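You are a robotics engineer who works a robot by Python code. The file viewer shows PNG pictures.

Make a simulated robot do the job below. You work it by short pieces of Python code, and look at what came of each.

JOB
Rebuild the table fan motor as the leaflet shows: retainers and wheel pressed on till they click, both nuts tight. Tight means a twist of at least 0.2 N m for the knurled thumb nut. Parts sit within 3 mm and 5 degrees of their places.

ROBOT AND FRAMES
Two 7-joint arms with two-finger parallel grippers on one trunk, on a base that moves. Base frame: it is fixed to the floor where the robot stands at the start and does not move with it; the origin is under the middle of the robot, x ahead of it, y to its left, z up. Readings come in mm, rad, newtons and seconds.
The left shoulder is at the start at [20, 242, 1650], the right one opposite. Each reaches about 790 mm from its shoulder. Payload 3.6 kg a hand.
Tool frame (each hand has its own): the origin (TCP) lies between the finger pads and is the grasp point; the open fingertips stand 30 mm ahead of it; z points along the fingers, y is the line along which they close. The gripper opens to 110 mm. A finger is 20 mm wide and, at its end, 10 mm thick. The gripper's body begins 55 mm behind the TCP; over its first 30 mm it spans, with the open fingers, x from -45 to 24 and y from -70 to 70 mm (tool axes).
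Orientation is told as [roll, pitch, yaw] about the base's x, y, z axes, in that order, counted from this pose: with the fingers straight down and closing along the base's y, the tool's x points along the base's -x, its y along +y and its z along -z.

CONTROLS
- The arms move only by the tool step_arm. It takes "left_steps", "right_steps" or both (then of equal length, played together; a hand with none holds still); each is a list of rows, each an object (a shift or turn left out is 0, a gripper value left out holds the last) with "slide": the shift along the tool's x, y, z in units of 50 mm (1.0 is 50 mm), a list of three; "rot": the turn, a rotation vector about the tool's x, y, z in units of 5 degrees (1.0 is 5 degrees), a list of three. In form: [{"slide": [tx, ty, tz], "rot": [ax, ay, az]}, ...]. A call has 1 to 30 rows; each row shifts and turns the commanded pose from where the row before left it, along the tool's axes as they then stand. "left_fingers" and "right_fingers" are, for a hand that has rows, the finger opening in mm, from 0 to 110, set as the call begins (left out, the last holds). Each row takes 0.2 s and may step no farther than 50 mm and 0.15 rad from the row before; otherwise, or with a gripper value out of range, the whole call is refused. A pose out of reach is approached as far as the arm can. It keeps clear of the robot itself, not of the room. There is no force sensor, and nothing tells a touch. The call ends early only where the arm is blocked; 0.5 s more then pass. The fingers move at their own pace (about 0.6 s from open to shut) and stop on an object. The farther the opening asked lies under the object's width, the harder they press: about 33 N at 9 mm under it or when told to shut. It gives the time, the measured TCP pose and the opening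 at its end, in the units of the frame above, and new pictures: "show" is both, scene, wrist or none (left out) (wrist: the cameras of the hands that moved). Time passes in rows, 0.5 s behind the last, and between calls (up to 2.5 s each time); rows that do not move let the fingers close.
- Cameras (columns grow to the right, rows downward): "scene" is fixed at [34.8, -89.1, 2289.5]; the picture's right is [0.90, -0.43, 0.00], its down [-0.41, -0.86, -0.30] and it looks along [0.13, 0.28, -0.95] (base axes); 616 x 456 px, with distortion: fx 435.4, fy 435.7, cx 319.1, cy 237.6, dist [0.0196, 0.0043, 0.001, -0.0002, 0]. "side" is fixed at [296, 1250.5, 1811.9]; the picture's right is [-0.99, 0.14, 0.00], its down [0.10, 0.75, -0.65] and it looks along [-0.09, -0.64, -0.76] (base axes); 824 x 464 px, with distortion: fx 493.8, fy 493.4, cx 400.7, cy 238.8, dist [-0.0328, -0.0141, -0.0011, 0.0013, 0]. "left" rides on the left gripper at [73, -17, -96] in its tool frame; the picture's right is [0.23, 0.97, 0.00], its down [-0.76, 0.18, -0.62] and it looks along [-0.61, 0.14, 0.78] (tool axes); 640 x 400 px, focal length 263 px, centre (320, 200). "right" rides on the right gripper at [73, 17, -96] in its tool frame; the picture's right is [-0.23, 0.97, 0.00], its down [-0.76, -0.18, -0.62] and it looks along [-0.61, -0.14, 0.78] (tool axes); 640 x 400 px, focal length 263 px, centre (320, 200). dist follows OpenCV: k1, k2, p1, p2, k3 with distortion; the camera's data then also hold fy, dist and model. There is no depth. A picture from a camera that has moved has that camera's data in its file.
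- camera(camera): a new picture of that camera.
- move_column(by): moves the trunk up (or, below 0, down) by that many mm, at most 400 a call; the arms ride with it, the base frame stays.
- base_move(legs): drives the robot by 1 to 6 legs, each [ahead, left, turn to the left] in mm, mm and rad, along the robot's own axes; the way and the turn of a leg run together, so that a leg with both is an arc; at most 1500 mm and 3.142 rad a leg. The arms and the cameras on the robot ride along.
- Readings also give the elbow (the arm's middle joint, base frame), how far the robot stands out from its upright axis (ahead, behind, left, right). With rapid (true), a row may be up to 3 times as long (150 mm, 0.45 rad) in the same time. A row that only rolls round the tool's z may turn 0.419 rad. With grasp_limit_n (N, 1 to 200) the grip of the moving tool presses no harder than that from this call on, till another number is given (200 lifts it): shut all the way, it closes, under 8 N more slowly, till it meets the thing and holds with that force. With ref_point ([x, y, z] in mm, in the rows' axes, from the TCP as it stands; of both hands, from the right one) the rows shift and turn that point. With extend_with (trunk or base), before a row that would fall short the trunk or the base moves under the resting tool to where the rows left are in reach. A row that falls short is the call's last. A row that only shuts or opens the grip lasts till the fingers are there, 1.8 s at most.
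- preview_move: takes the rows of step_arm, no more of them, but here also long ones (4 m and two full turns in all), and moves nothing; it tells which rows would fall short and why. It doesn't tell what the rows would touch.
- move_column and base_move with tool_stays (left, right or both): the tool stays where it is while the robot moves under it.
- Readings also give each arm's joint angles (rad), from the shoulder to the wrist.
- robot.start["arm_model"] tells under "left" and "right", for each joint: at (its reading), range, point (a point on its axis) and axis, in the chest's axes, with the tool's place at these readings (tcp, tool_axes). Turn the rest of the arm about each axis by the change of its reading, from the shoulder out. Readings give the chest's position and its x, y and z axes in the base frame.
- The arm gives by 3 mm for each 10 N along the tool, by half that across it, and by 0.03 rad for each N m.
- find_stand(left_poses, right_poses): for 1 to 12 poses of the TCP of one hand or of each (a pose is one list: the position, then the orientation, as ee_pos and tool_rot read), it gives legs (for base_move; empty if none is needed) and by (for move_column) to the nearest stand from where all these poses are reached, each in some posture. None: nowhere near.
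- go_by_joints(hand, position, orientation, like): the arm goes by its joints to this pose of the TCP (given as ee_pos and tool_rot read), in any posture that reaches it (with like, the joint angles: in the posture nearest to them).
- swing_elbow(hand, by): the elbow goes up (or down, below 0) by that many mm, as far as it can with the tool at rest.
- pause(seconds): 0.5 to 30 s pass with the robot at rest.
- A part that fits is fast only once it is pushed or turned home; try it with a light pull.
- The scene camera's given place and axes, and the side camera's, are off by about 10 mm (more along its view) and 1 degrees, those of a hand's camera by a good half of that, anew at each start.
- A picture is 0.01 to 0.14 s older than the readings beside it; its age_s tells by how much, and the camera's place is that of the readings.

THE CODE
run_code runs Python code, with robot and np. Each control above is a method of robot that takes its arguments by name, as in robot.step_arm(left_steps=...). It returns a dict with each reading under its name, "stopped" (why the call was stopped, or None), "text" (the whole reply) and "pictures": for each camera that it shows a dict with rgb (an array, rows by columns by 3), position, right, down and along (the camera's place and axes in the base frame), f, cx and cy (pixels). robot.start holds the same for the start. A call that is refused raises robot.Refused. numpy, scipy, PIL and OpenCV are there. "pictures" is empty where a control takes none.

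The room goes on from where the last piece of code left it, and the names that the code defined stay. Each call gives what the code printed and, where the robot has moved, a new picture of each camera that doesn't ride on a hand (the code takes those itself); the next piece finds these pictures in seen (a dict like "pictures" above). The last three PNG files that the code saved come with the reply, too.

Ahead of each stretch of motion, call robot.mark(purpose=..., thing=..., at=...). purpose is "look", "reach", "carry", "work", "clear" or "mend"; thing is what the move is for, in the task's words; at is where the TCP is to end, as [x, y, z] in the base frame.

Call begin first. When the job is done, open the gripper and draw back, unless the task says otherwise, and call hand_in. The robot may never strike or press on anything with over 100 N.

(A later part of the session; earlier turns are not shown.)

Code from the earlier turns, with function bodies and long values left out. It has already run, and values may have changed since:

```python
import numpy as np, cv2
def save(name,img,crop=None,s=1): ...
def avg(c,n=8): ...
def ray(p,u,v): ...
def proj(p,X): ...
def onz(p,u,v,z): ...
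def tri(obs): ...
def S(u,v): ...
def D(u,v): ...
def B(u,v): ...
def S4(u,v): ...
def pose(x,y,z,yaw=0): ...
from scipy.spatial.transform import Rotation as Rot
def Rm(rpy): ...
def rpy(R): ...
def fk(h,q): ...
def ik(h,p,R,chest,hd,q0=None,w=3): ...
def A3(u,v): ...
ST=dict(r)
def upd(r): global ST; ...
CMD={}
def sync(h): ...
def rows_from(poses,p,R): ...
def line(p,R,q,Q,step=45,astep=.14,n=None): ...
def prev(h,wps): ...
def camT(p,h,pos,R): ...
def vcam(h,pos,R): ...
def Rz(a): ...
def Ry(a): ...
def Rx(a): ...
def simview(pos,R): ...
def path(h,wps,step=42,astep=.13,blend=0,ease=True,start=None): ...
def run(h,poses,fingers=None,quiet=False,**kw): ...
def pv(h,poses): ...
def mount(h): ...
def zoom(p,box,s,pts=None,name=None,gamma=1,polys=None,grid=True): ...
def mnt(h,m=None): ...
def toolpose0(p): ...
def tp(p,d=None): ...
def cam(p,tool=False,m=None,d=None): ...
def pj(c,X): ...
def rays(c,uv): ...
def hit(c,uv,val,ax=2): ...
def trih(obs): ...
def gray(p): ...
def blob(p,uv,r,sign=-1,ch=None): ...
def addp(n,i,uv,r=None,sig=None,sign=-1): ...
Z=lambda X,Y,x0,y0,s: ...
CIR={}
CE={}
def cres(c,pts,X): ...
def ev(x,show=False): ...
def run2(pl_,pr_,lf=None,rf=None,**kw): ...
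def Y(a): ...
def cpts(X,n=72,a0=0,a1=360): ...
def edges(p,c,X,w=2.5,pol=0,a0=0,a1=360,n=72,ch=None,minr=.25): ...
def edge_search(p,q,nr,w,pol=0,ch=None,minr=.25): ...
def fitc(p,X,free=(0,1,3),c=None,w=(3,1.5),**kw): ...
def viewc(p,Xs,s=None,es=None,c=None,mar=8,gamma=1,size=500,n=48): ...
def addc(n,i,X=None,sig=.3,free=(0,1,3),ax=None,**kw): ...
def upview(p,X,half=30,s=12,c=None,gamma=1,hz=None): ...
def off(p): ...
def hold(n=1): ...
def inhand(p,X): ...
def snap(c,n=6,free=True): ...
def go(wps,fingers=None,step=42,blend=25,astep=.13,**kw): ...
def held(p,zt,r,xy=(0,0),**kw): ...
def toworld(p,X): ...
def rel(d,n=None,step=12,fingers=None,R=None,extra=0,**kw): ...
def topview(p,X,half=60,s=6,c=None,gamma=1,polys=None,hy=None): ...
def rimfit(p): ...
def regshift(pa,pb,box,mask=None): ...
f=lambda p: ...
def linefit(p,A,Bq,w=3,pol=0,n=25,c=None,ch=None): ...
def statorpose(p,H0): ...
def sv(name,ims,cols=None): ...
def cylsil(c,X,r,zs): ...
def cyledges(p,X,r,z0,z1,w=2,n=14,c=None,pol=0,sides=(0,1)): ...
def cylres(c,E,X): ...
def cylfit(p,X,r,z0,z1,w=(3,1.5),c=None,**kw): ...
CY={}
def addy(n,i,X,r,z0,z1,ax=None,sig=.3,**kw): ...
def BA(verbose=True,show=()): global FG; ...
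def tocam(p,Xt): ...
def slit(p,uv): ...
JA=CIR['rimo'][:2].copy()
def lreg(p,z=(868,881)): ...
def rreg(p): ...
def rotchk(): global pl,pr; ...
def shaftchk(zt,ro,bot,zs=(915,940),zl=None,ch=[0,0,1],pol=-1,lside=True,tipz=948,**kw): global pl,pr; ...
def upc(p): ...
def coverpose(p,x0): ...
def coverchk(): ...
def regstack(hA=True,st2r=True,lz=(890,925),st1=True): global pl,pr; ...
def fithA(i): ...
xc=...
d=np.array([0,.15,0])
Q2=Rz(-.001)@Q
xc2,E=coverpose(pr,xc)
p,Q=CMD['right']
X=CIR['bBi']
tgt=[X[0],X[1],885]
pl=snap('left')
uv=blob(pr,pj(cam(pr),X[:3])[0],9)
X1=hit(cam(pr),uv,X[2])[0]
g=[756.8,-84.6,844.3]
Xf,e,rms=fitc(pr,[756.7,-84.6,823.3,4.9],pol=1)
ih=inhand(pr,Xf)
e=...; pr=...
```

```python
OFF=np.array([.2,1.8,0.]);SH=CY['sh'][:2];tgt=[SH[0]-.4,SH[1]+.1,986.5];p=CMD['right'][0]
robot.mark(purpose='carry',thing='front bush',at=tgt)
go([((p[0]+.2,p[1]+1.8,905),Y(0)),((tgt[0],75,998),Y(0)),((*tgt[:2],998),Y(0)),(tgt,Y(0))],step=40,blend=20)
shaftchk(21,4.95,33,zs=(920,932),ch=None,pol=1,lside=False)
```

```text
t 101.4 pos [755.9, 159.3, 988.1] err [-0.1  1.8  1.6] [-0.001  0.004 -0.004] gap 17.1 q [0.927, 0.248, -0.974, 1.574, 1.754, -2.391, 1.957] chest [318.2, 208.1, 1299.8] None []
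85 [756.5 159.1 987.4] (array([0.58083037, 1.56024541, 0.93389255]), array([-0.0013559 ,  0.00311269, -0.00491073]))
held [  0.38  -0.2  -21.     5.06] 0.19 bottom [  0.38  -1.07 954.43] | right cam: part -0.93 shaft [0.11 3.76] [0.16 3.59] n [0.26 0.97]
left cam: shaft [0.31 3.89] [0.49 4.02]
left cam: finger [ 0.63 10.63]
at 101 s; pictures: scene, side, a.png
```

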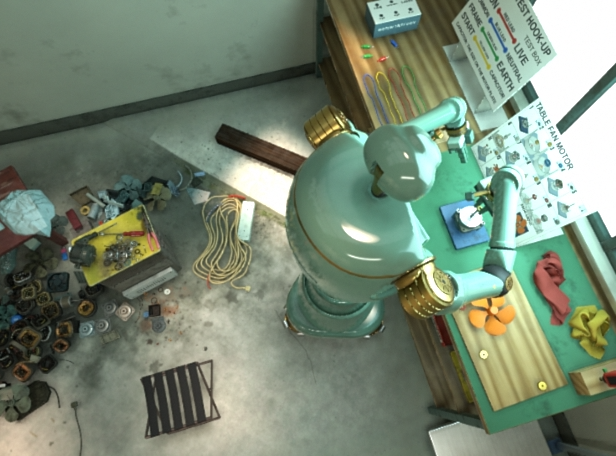

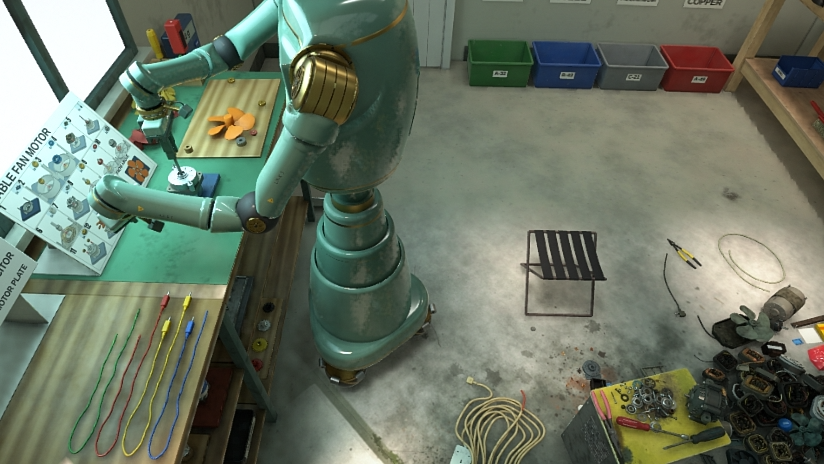

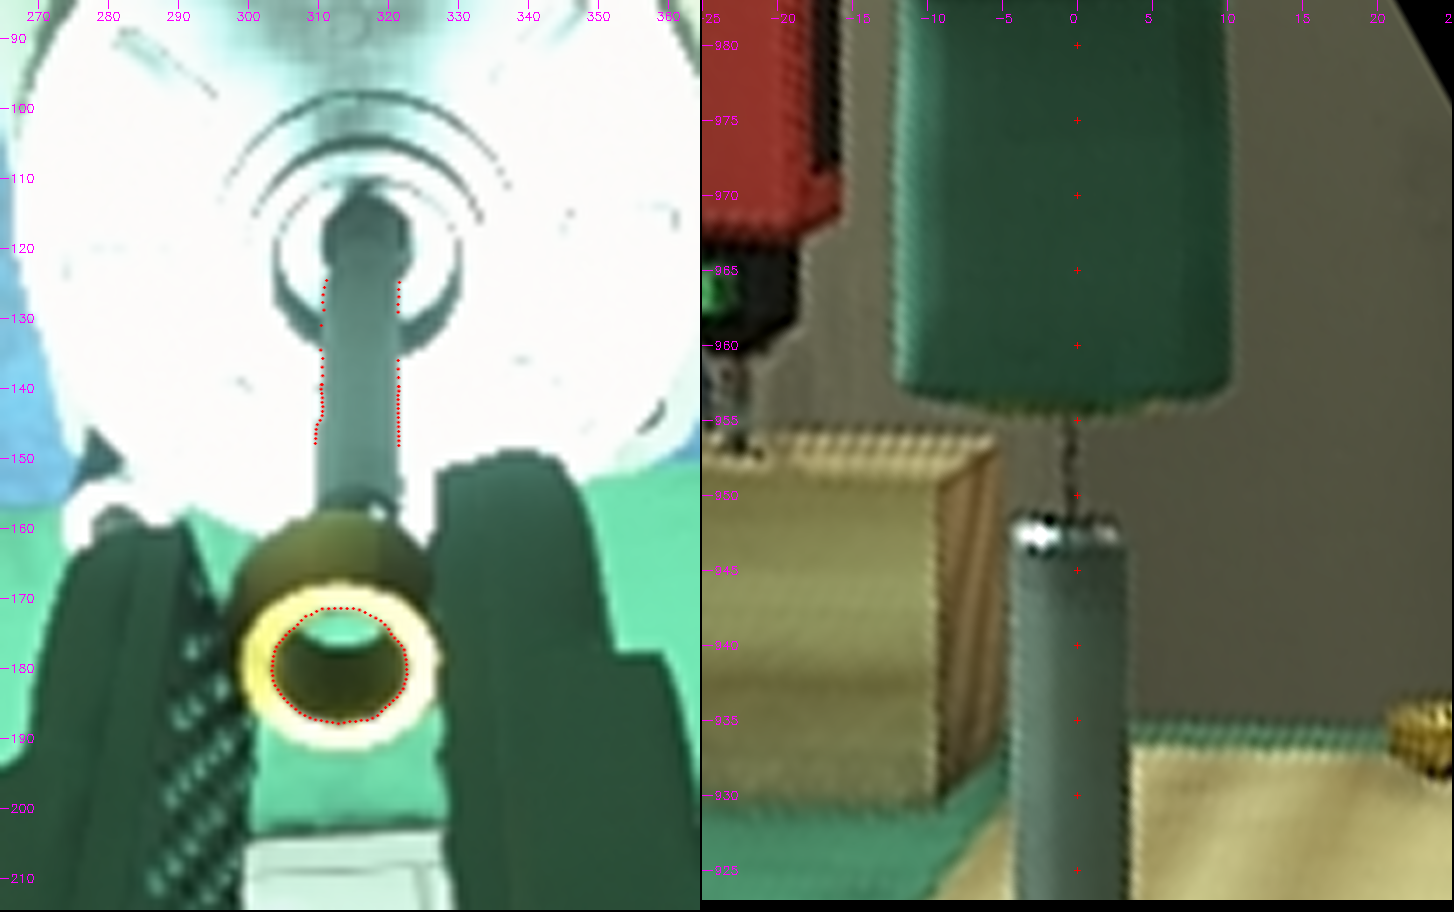

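```python
p,Q=CMD['right'];d=np.array([-.45,1.1,0])
run('right',[(p+d+[0,0,-z],Q) for z in(2.5,5)])
shaftchk(20.7,4.95,32.7,zs=(918,928),ch=None,pol=1,lside=False)
```

```text
t 102.2 pos [756.3, 160.7, 982.8] err [0.8 2.1 1.3] [ 0.     0.002 -0.004] gap 17.1 q [0.916, 0.241, -0.972, 1.566, 1.733, -2.379, 1.943] chest [318.2, 208.1, 1299.8] None []
87 [756.1 161.1 982.8] (array([0.58831831, 2.41062096, 1.25011723]), array([-0.00021216,  0.00173462, -0.00369769]))
held [  0.2   -0.12 -20.7    5.04] 0.19 bottom [ -0.2    0.99 950.05] | right cam: part 0.9 shaft [0.35 3.76] [0.25 3.48] n [0.28 0.96]
left cam: shaft [0.19 3.88] [0.38 4.03]
left cam: finger [-0.5  10.72]
at 102 s; pictures: scene, side, a.png
```

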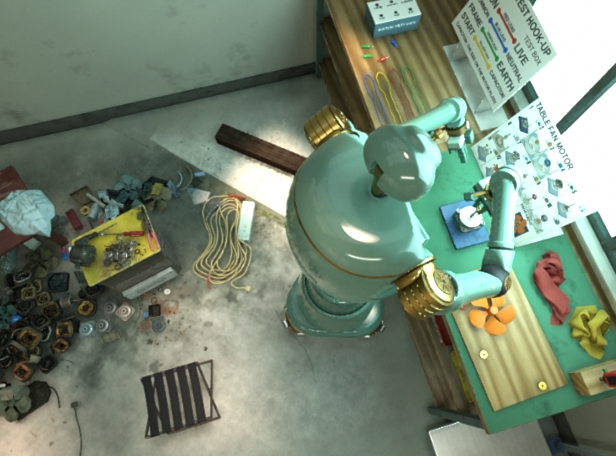

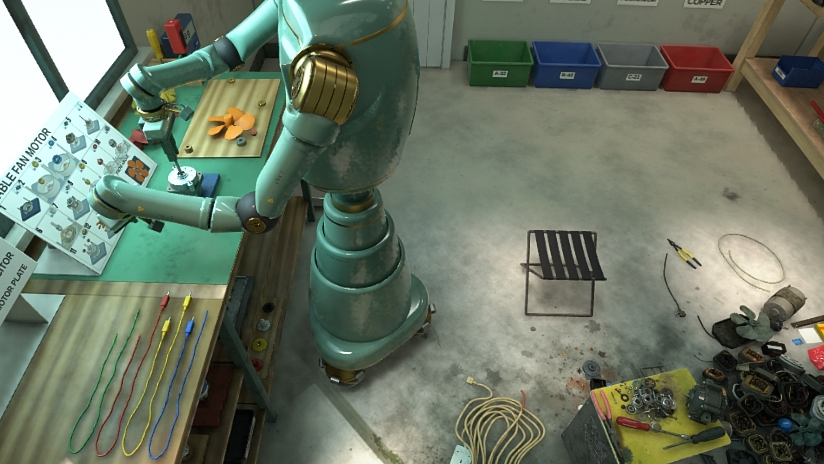

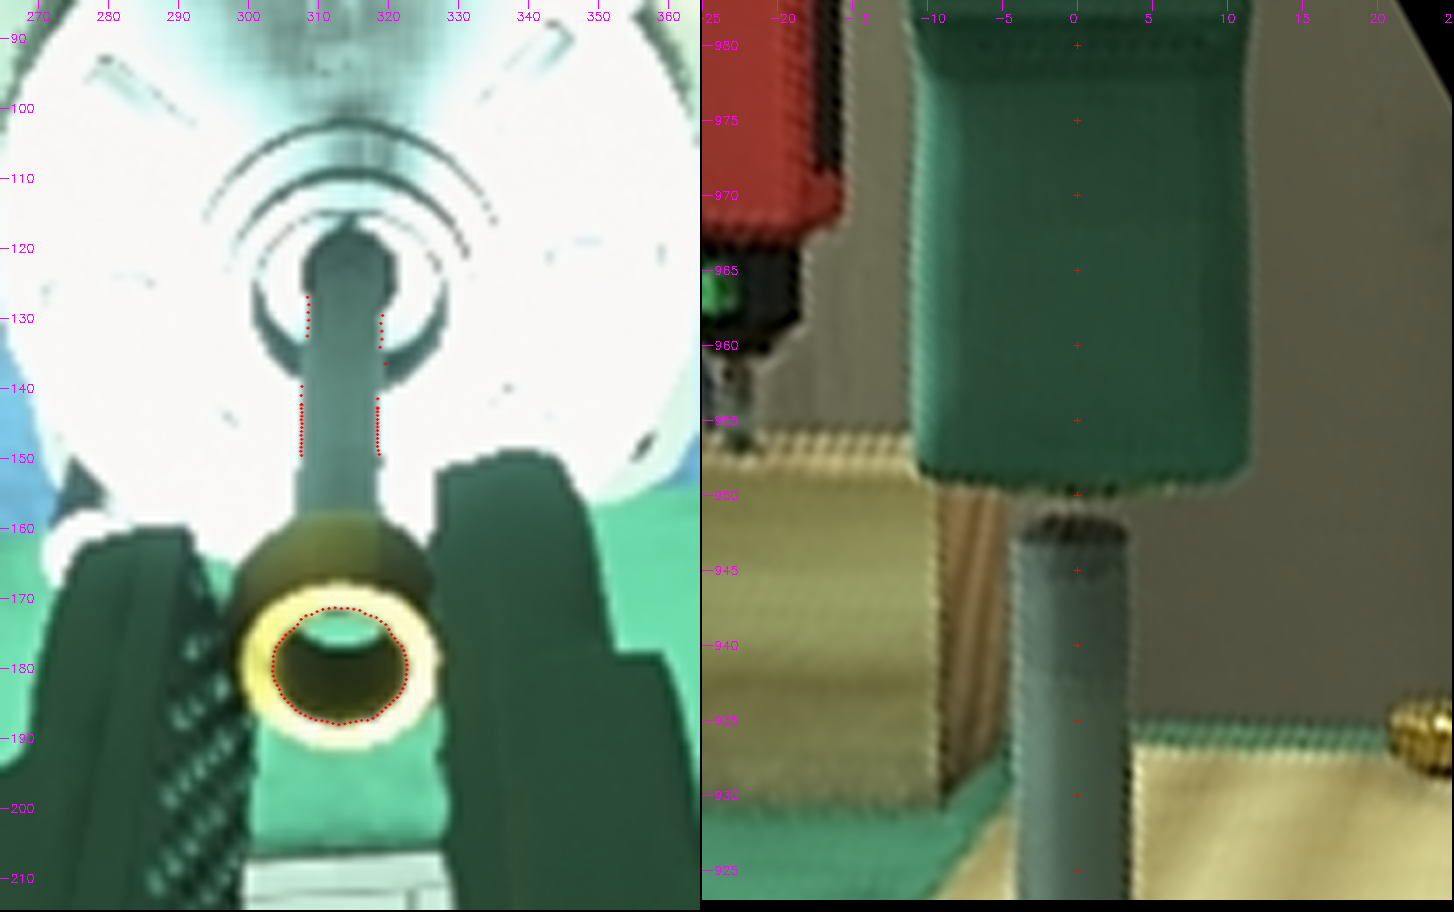

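```python
p,Q=CMD['right'];d=np.array([.45,-.6,0])
run('right',[(p+d+[0,0,-z],Q) for z in(.5,2,4,6.5,9.5,13)])
pr=snap('right');pl=snap('left');o=off(pr);print(o)
Xh,e,rms=held(pr,20.7,7.3,pol=-1);print(Xh,rms)
sv('a.png',[zoom(pr,(265,100,365,215),7,polys=[e]),upview(pl,[*JA,948],25,15,hz=27)])
```

```text
t 103.6 pos [756.4, 160.5, 969.5] err [0.4 2.5 1. ] [-0.001  0.004 -0.004] gap 17.1 q [0.89, 0.232, -0.967, 1.543, 1.674, -2.342, 1.894] chest [318.2, 208.1, 1299.8] None []
(array([1.06378107, 3.17198816, 0.76885978]), array([-0.00116113,  0.00327301, -0.00500696]))
[  0.3763668   -0.13030773 -20.7          7.38123551] 0.16877475533450748
at 104 s; pictures: scene, side, a.png
```

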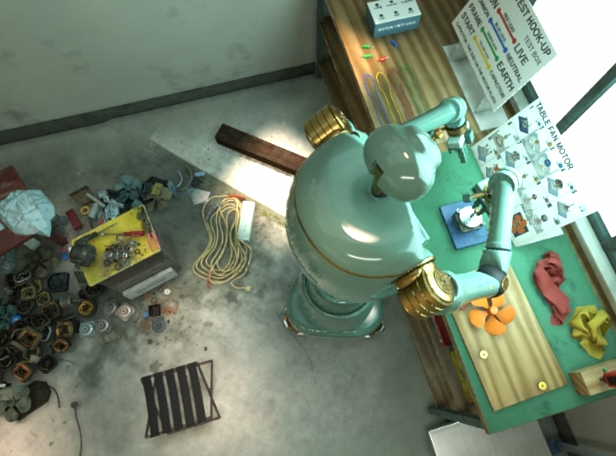

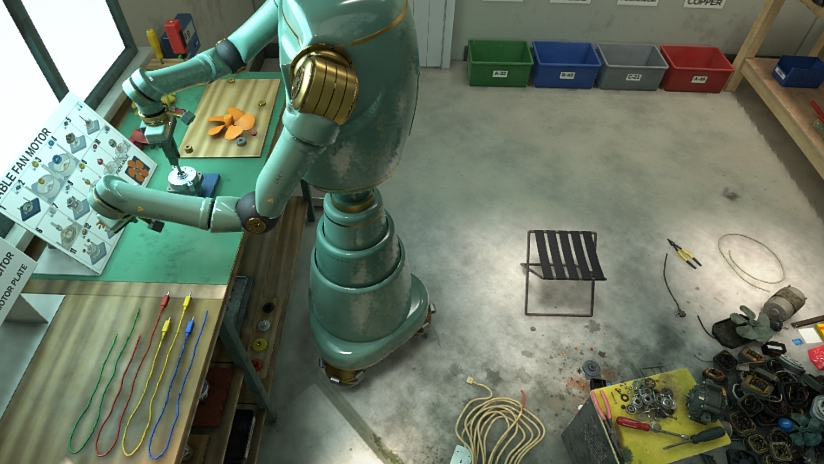

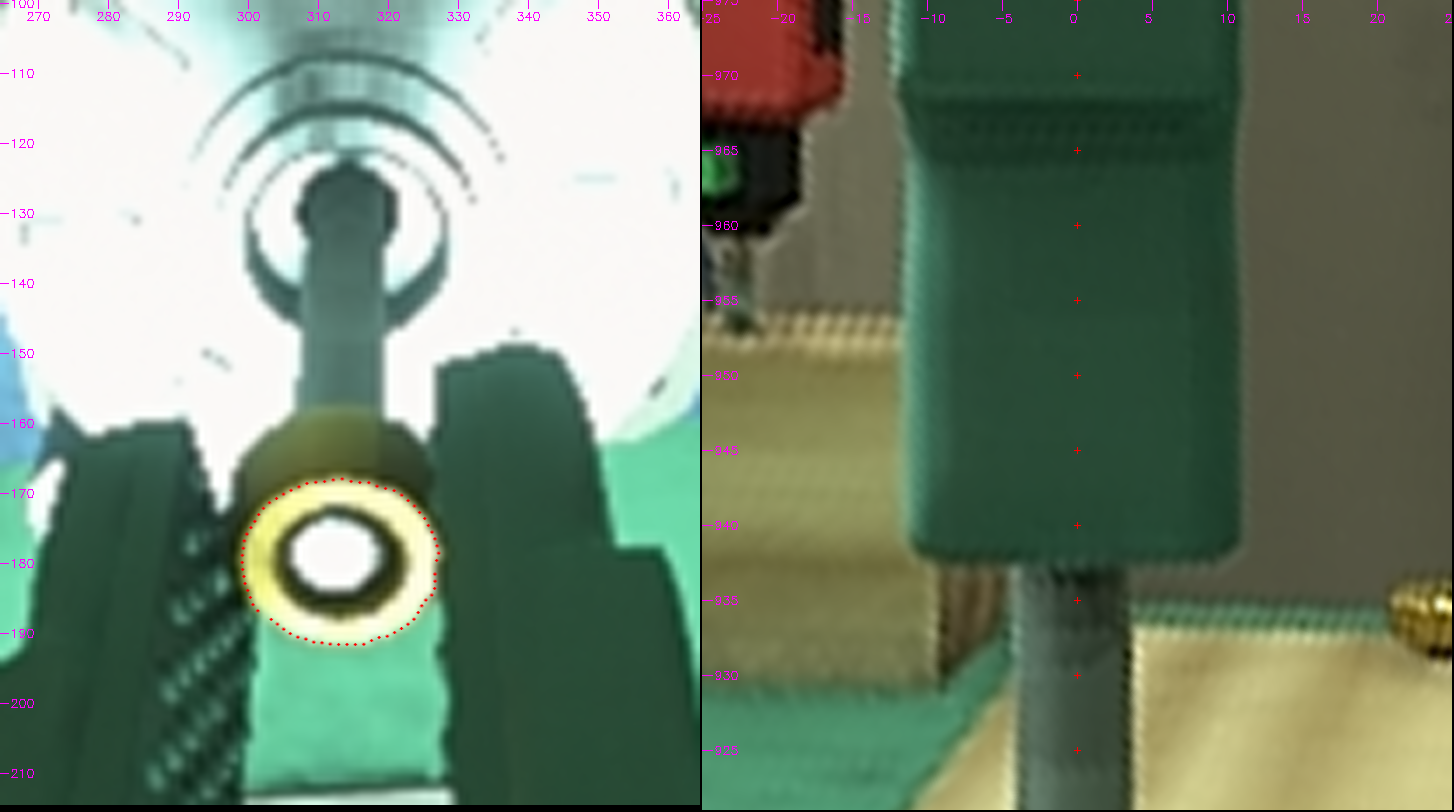

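```python
p,Q=CMD['right'];robot.mark(purpose='carry',thing='front bush',at=[*JA,924])
run('right',[(p+[0,0,-z],Q) for z in(9,24,37,43,45.3)])
assert ST['right_ee_pos'][2]-CMD['right'][0][2]<3.2
robot.mark(purpose='clear',thing='front bush',at=[*JA,988])
p,Q=CMD['right'];run('right',[(p+[0,0,z],Q) for z in(0,1,12,40,65)],fingers=34)
pl=snap('left');im1=upview(pl,[*JA,897],25,12,hz=20)
X=CIR['redo'];OFF=np.array([-1.2,1.3,0.5]);tgt=[X[0],X[1],885]
robot.mark(purpose='reach',thing='red ring',at=tgt)
go([((715,95,988),Y(-.05)),((*tgt[:2],920),Y(-.4)),(tgt,Y(-.4))],step=44,blend=24)
pr=snap('right');print(pr['id'],off(pr))
ims=[addc('redo',pr['id'],pol=-1,ch=[1,-1,0],w=(4,2,1.2)),addc('capo',pr['id'],pol=-1,ch=[0,0,1],w=(3,1.5)),addc('capi',pr['id'],pol=1)]
BA(show=('redo','capo'));print(off(pr))
sv('a.png',[zoom(pr,(200,80,430,240),5),im1])
```

```text
t 104.8 pos [755.7, 161.0, 925.6] err [-0.3  3.   2.4] [ 0.     0.002 -0.002] gap 17.1 q [0.813, 0.211, -0.958, 1.464, 1.492, -2.196, 1.733] chest [317.9, 208.2, 1299.9] None []
t 106.5 pos [756.7, 160.0, 988.2] err [0.7 2.  0. ] [ 0.     0.    -0.004] gap 33.9 q [0.929, 0.246, -0.972, 1.58, 1.759, -2.396, 1.963] chest [318.2, 207.7, 1299.8] None []
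t 108.8 pos [591.3, -97.0, 885.2] err [-1.   1.6  0.7] [ 0.0026  0.0011 -0.001 ] gap 33.9 q [0.068, 1.056, -0.583, 2.157, 1.36, -1.737, 1.777] chest [316.7, 207.9, 1301.7] None []
92 (array([-0.28593939,  1.22008692,  0.83787857]), array([ 0.00198002,  0.00107001, -0.0012459 ]))
redo 92 [590.06 -96.71 824.32  11.8 ] 72 0.18
capo 92 [626.38 -57.69 826.64  15.44] 61 0.18
capi 92 [626.45 -57.64 826.68   4.78] 72 0.12
cost 522.6 L [-9.1652  1.0669  7.7757  0.0024  0.0071  0.0032] R [0.941  3.1724 2.5964 0.0053 0.0028 0.0018] [0.24 0.17 0.54] FG [29.28  9.65  1.07]
76 [ 0.56  0.89 -0.63] [ 0.3 -0.2 -0.2] | 77 [-0.02 -0.09  0.  ] [-0.  0.  0.] | 92 [0.55 0.36 1.11] [ 0.2 -0.2 -0.1] | 
redo [591.3  -96.94 823.53  11.96] [(1, 0.6), (6, 0.9), (20, 0.6), (8, 0.9), (92, 0.6)]
capo [627.82 -57.33 826.49  15.59] [(1, 0.7), (6, 0.6), (8, 0.7), (10, 0.6), (20, 0.6), (92, 0.6)]
(array([0.26639215, 1.58136971, 1.94348737]), array([ 0.00218577,  0.00090086, -0.00131631]))
at 109 s; pictures: scene, side, a.png
```

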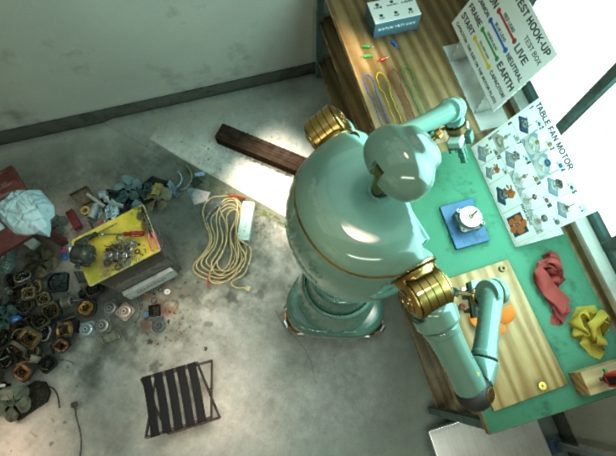

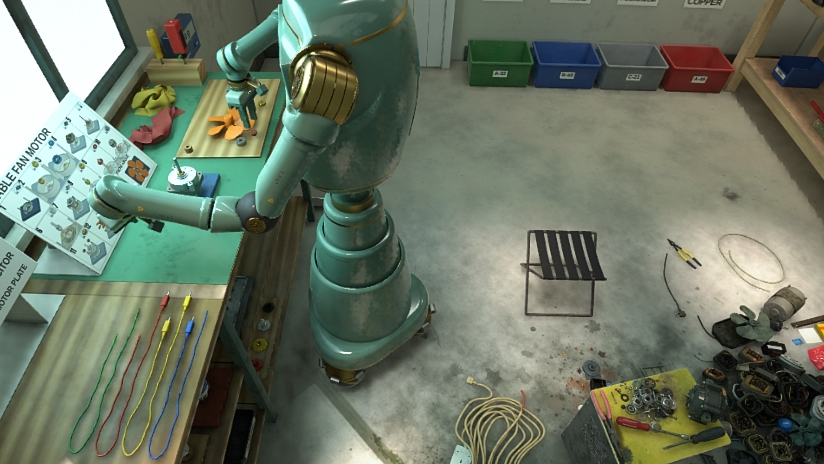

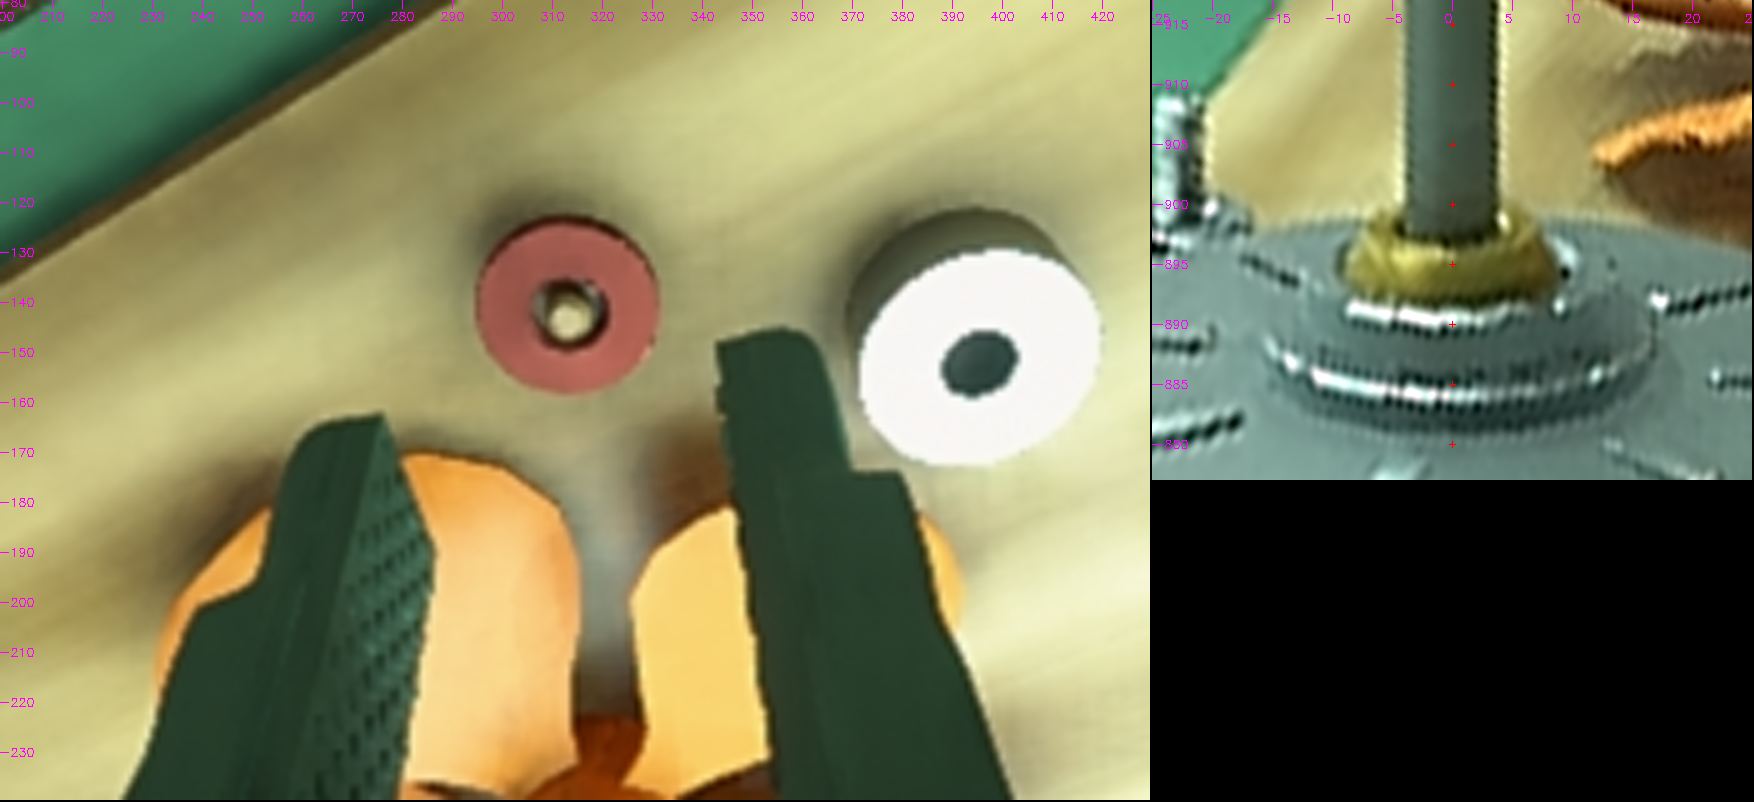

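```python
X=CIR['redo'];OFF=np.array([-.2,1.6,1.0]);g=[X[0],X[1],847.2]
robot.mark(purpose='reach',thing='red ring',at=g)
go([(g,Rot.from_rotvec([-.002,-.002,0]).as_matrix()@Y(-.4))],step=20)
pr=snap('right');Xf,e,rms=fitc(pr,X,pol=-1,ch=[1,-1,0]);ih=inhand(pr,Xf);print(Xf,ih,off(pr))
Xc=fitc(pr,CIR['capo'],pol=-1,ch=[0,0,1])[0];print(Xc-CIR['capo'])
sv('a.png',[zoom(pr,(260,120,400,230),7,polys=[e])])
```

```text
t 109.9 pos [590.0, -97.8, 847.0] err [-1.5  0.7  0.8] [ 0.0046  0.0031 -0.001 ] gap 33.9 q [0.038, 0.984, -0.613, 2.049, 1.246, -1.651, 1.691] chest [316.6, 208.1, 1301.7] None []
[590.96851155 -97.68670592 823.53346624  12.54857169] [-0.40836301 -0.225114   23.53687149] (array([-0.81288887,  1.14395911,  0.87151421]), array([ 0.00514663,  0.00249479, -0.0009541 ]))
[ 0.08882334 -1.17595112  0.          0.08665316]
at 110 s; pictures: scene, side, a.png
```

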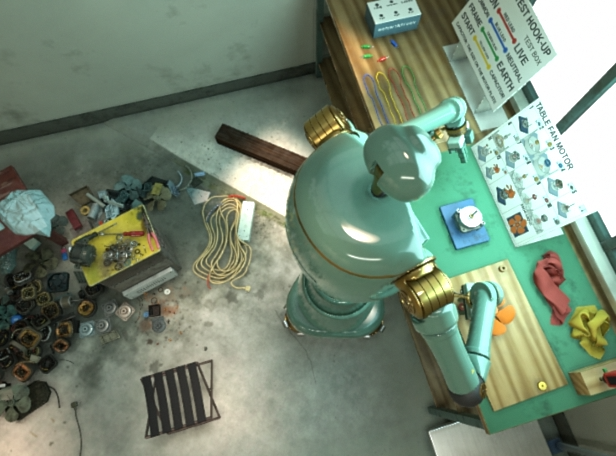

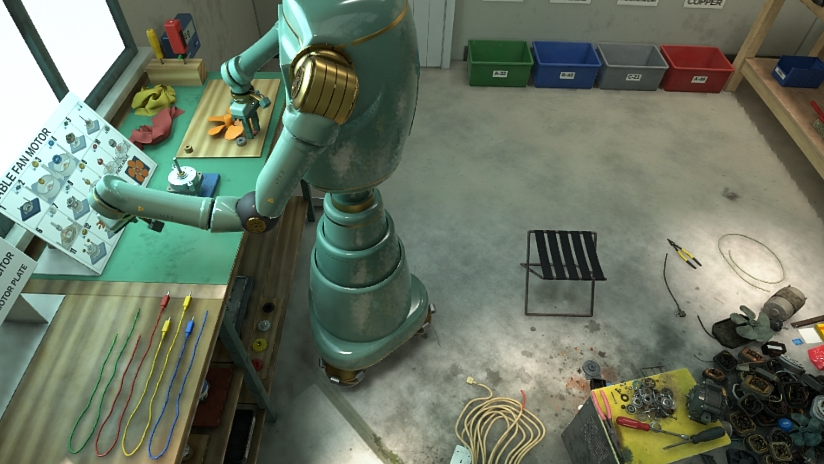

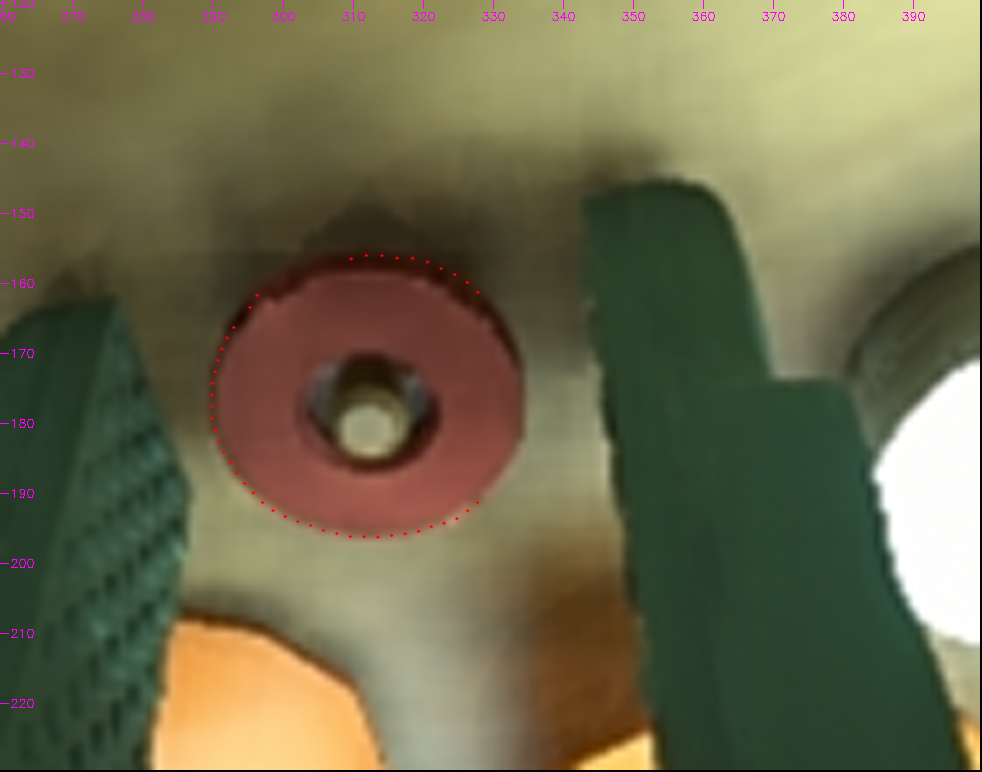

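```python
run('right',hold(3),fingers=0,grasp_limit_n=15)
assert 20<ST['right_finger_gap']<25
p,Q=CMD['right'];OFF=np.array([.2,2.2,.5]);tgt=[SH[0],SH[1]+.3,981]
robot.mark(purpose='carry',thing='red ring',at=tgt)
ps=[(p+[0,0,z],Q) for z in(4,14)]
ps+=path('right',[(np.array(q)-OFF,R) for q,R in[((p[0],p[1]+2,900),Y(-.4)),((730,90,994),Y(-.05)),((*tgt[:2],994),Y(0)),(tgt,Y(0))]],step=42,blend=20,start=ps[-1])
print(pv('right',ps));run('right',ps)
shaftchk(23.5,12,26.5,zs=(915,925),ch=[1,-1,0],pol=-1,lside=False)
print(held(pr,23.5,4.8,pol=1,ch=[1,-1,0])[::2])
```

```text
t 111.6 pos [590.3, -97.8, 847.5] err [-1.2  0.7  1.3] [ 0.004 -0.001  0.001] gap 22.8 q [0.038, 0.986, -0.613, 2.053, 1.243, -1.651, 1.693] chest [316.5, 208.2, 1301.7] None []
every row is in reach
t 114.7 pos [759.0, 157.5, 980.1] err [ 2.6  0.2 -0.4] [-0.001  0.002 -0.001] gap 22.8 q [0.908, 0.237, -0.956, 1.557, 1.721, -2.386, 1.927] chest [317.7, 207.6, 1299.8] None []
94 [759.7 158.  980.7] (array([3.38204773, 0.64319284, 0.17879615]), array([-0.00170795,  0.0022641 , -0.00249914]))
held [  0.39  -0.28 -23.5   12.01] 0.22 bottom [  3.63  -2.27 954.18] | right cam: part -1.26 shaft [-0.57  4.05] [-0.36  3.75] n [0.26 0.97]
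left cam: shaft [0.18 3.89] [0.4  4.04]
left cam: finger [ 1.15 11.11]
(array([ -0.3746461 ,   0.0061701 , -23.5       ,   4.26955339]), 0.2128061688963677)
at 115 s; pictures: scene, side, a.png
```

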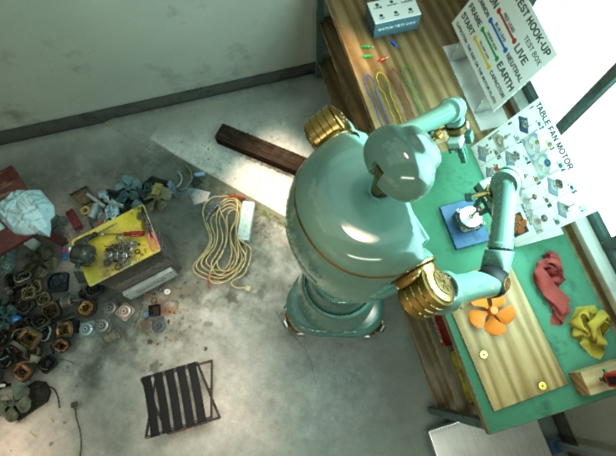

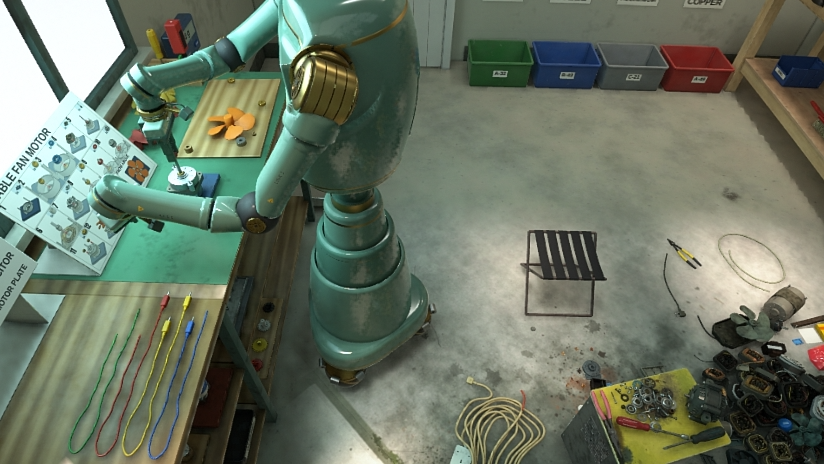

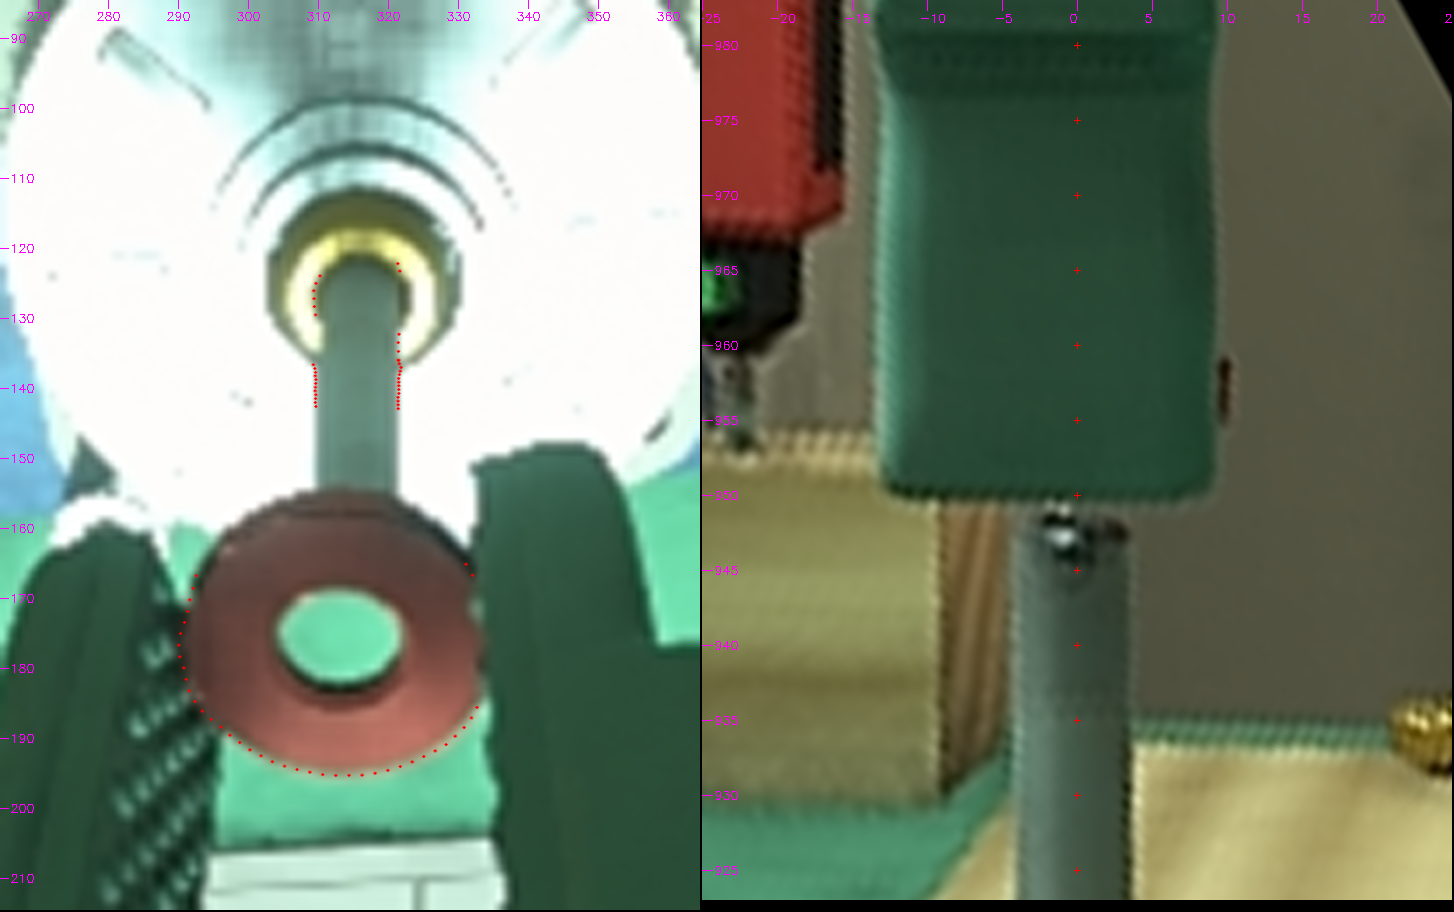

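```python
p,Q=CMD['right'];d=np.array([-.4,.3,0])
run('right',[(p+d+[0,0,-z],Q) for z in(2,4)])
shaftchk(23.0,12,27,zs=(915,922),ch=[1,-1,0],pol=-1,lside=False)
print(held(pr,25,4.8,pol=-1,ch=[0,1,0])[::2])
```

```text
t 115.5 pos [757.6, 160.1, 977.1] err [1.6 2.5 0.6] [-0.001  0.002 -0.001] gap 22.8 q [0.899, 0.234, -0.956, 1.553, 1.705, -2.375, 1.916] chest [317.8, 207.8, 1299.8] None []
96 [757.9 159.8 976.8] (array([1.89029202, 2.18181117, 0.34473049]), array([-0.00161497,  0.00133507, -0.00140489]))
held [  0.03  -0.18 -23.    11.97] 0.23 bottom [  1.4   -0.33 949.85] | right cam: part 0.06 shaft [0.9  4.47] [0.36 3.72] n [0.27 0.96]
left cam: shaft [0.13 3.88] [0.37 4.07]
left cam: finger [ 0.9  10.66]
(array([  0.23024626,  -0.15313088, -25.        ,   4.32601342]), 0.23170958766473723)
at 115 s; pictures: scene, side, a.png
```

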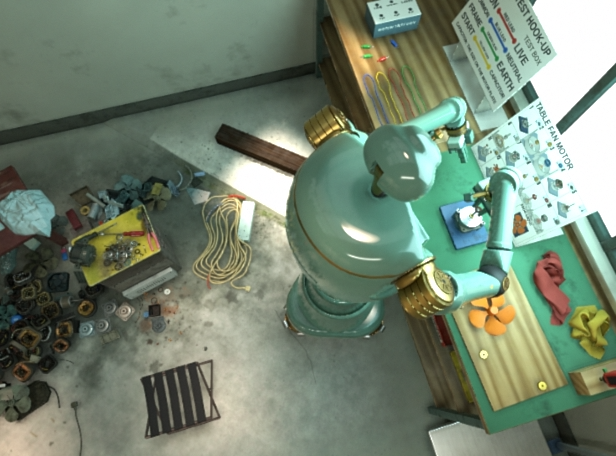

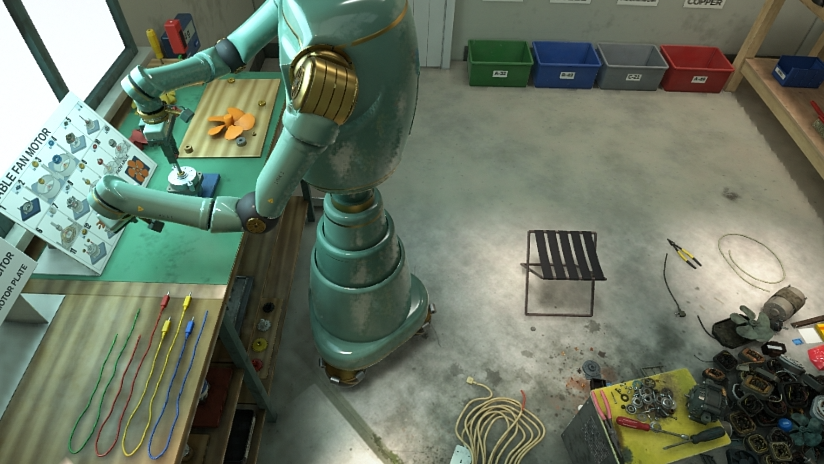

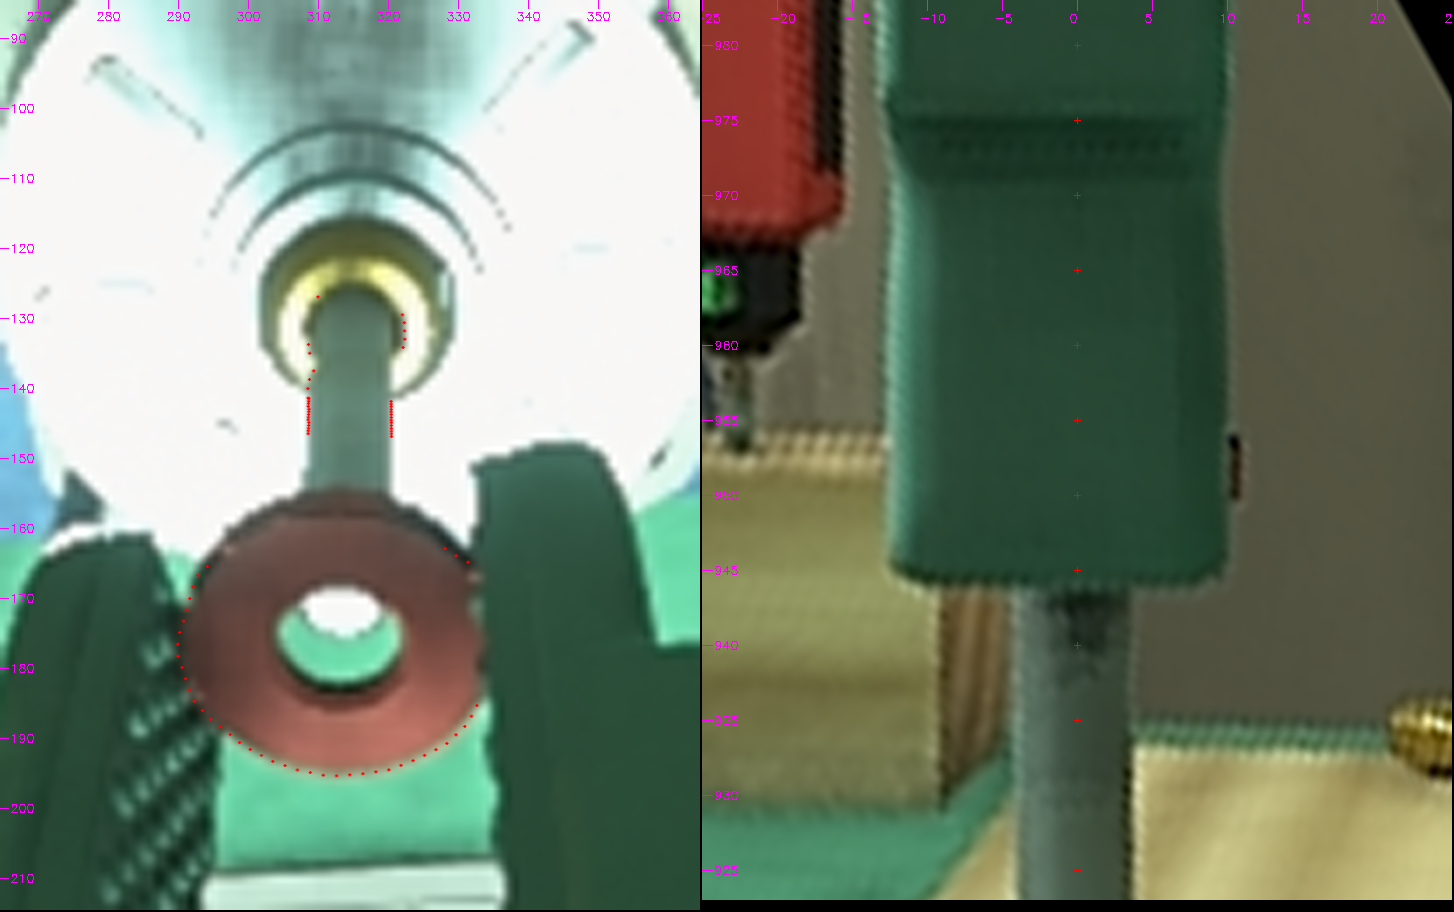

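```python
p,Q=CMD['right'];d=np.array([-.45,.3,0])
run('right',[(p+d+[0,0,-z],Q) for z in(.3,1.8,3.5,6,10)])
pr=snap('right');pl=snap('left');o=off(pr);print(o)
Xh,e,rms=held(pr,23,12,pol=-1,ch=[1,-1,0]);print(Xh,rms)
sv('a.png',[zoom(pr,(265,100,365,215),7,polys=[e]),upview(pl,[*JA,948],25,15,hz=27)])
```

```text
t 117.0 pos [756.4, 158.9, 966.5] err [0.9 1.  0. ] [-0.001  0.002 -0.001] gap 22.8 q [0.878, 0.229, -0.953, 1.539, 1.662, -2.347, 1.883] chest [317.8, 207.8, 1299.8] None []
(array([1.61312235, 0.94227611, 0.53434294]), array([-0.00119834,  0.00206578, -0.00181054]))
[ -0.05663066  -0.13454169 -23.          12.06283646] 0.1881350262307069
at 117 s; pictures: scene, side, a.png
```

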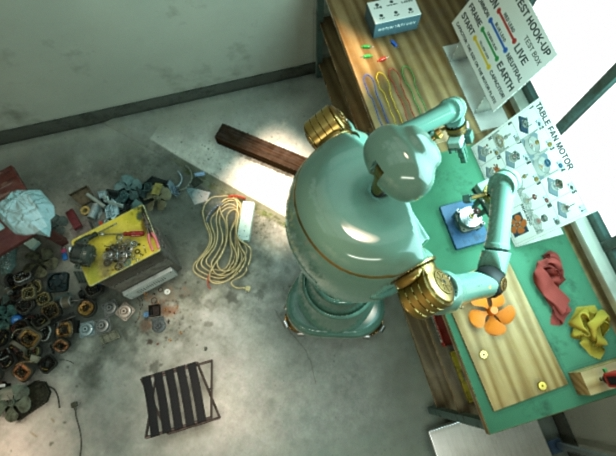

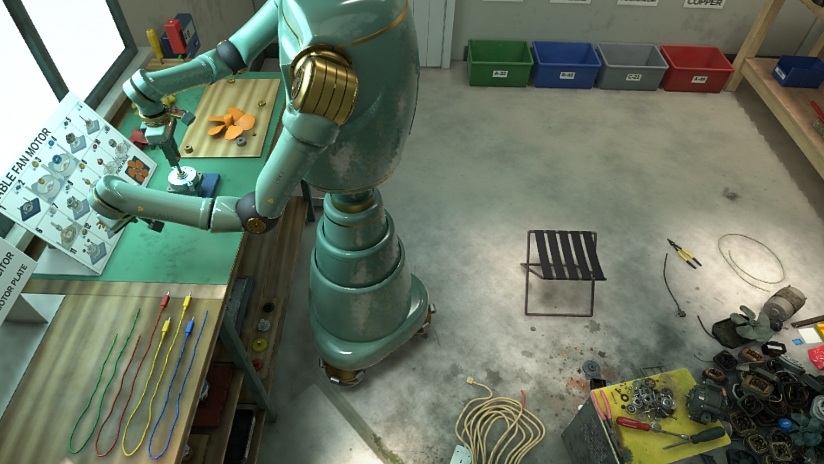

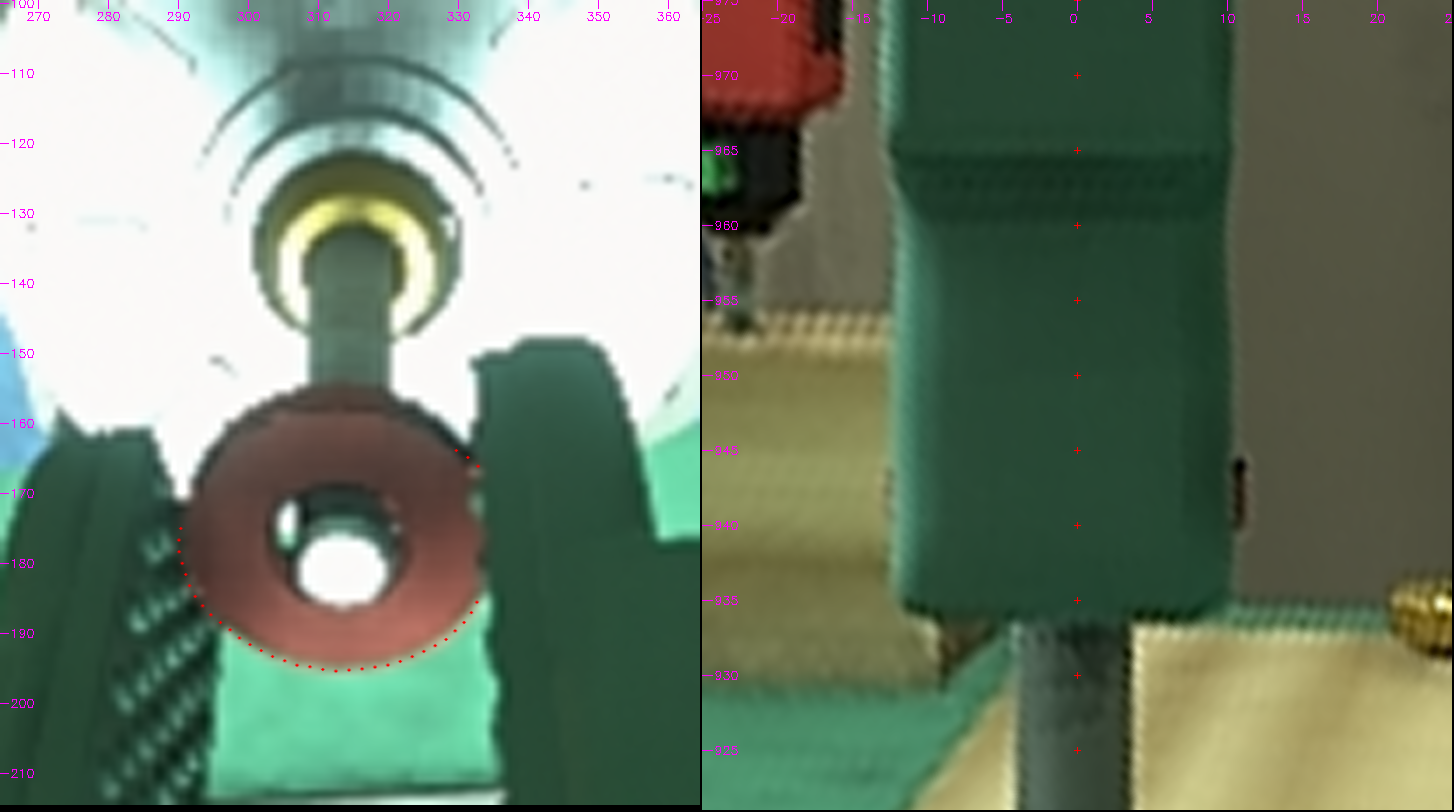

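```python
p,Q=CMD['right'];robot.mark(purpose='carry',thing='red ring',at=[*JA,925.5])
run('right',[(p+[-.3,.5,-z],Q) for z in(8,22,34,39.5,41.5)])
assert ST['right_ee_pos'][2]-CMD['right'][0][2]<3.2
robot.mark(purpose='clear',thing='red ring',at=[*JA,988])
p,Q=CMD['right'];run('right',[(p+[0,0,z],Q) for z in(0,1,12,40,63)],fingers=40)
pl=snap('left');im1=upview(pl,[*JA,897],25,12,hz=20)
X=CIR['capo'];OFF=np.array([-.6,1.3,0.8]);tgt=[X[0],X[1],888]
robot.mark(purpose='reach',thing='grey cap retainer',at=tgt)
go([((720,98,988),Y(-.1)),((*tgt[:2],920),Y(-.65)),(tgt,Y(-.65))],step=44,blend=24)
pr=snap('right');print(pr['id'],off(pr))
ims=[addc('capo',pr['id'],pol=-1,ch=[0,0,1],w=(4,2,1.2)),addc('capi',pr['id'],pol=1,w=(4,2,1.2))]
BA(show=('capo',));print(off(pr))
sv('a.png',[zoom(pr,(200,80,430,240),5),im1])
```

```text
t 118.4 pos [755.6, 158.5, 923.6] err [ 0.4  0.1 -1.4] [-0.001  0.002 -0.001] gap 22.8 q [0.805, 0.209, -0.948, 1.47, 1.489, -2.208, 1.735] chest [317.6, 207.9, 1299.9] None []
t 120.1 pos [754.0, 159.2, 988.7] err [-1.2  0.8  0.7] [-0.001  0.001 -0.001] gap 40.0 q [0.92, 0.243, -0.963, 1.581, 1.759, -2.412, 1.967] chest [317.9, 207.9, 1299.5] None []
t 122.2 pos [627.9, -57.8, 886.9] err [-0.5  0.8 -0.3] [ 0.0036 -0.0002 -0.001 ] gap 40.0 q [0.25, 0.892, -0.672, 2.073, 1.414, -1.918, 2.119] chest [317.4, 207.6, 1300.2] None []
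101 (array([-0.06384497,  0.79471449, -0.76582444]), array([ 0.00276065,  0.00010454, -0.00197675]))
capo 101 [627.35 -56.76 826.49  15.54] 72 0.14
capi 101 [627.33 -56.67 826.53   4.83] 72 0.12
cost 527.3 L [-9.1728  1.0629  7.7677  0.0025  0.0072  0.0032] R [0.9225 3.1857 2.592  0.0054 0.0028 0.0018] [0.23 0.17 0.54] FG [29.27  9.65  1.07]
77 [-0.02 -0.09  0.  ] [-0.  0.  0.] | 92 [0.53 0.43 1.03] [ 0.2 -0.2 -0.1] | 101 [ 0.35 -0.35  0.36] [-0. -0. -0.] | 
capo [627.83 -57.27 826.39  15.59] [(1, 0.7), (6, 0.6), (8, 0.7), (10, 0.6), (20, 0.6), (92, 0.6), (101, 0.5)]
(array([ 0.28566448,  0.44932935, -0.40375483]), array([ 0.00271455,  0.0000573 , -0.00197691]))
at 122 s; pictures: scene, side, a.png
```

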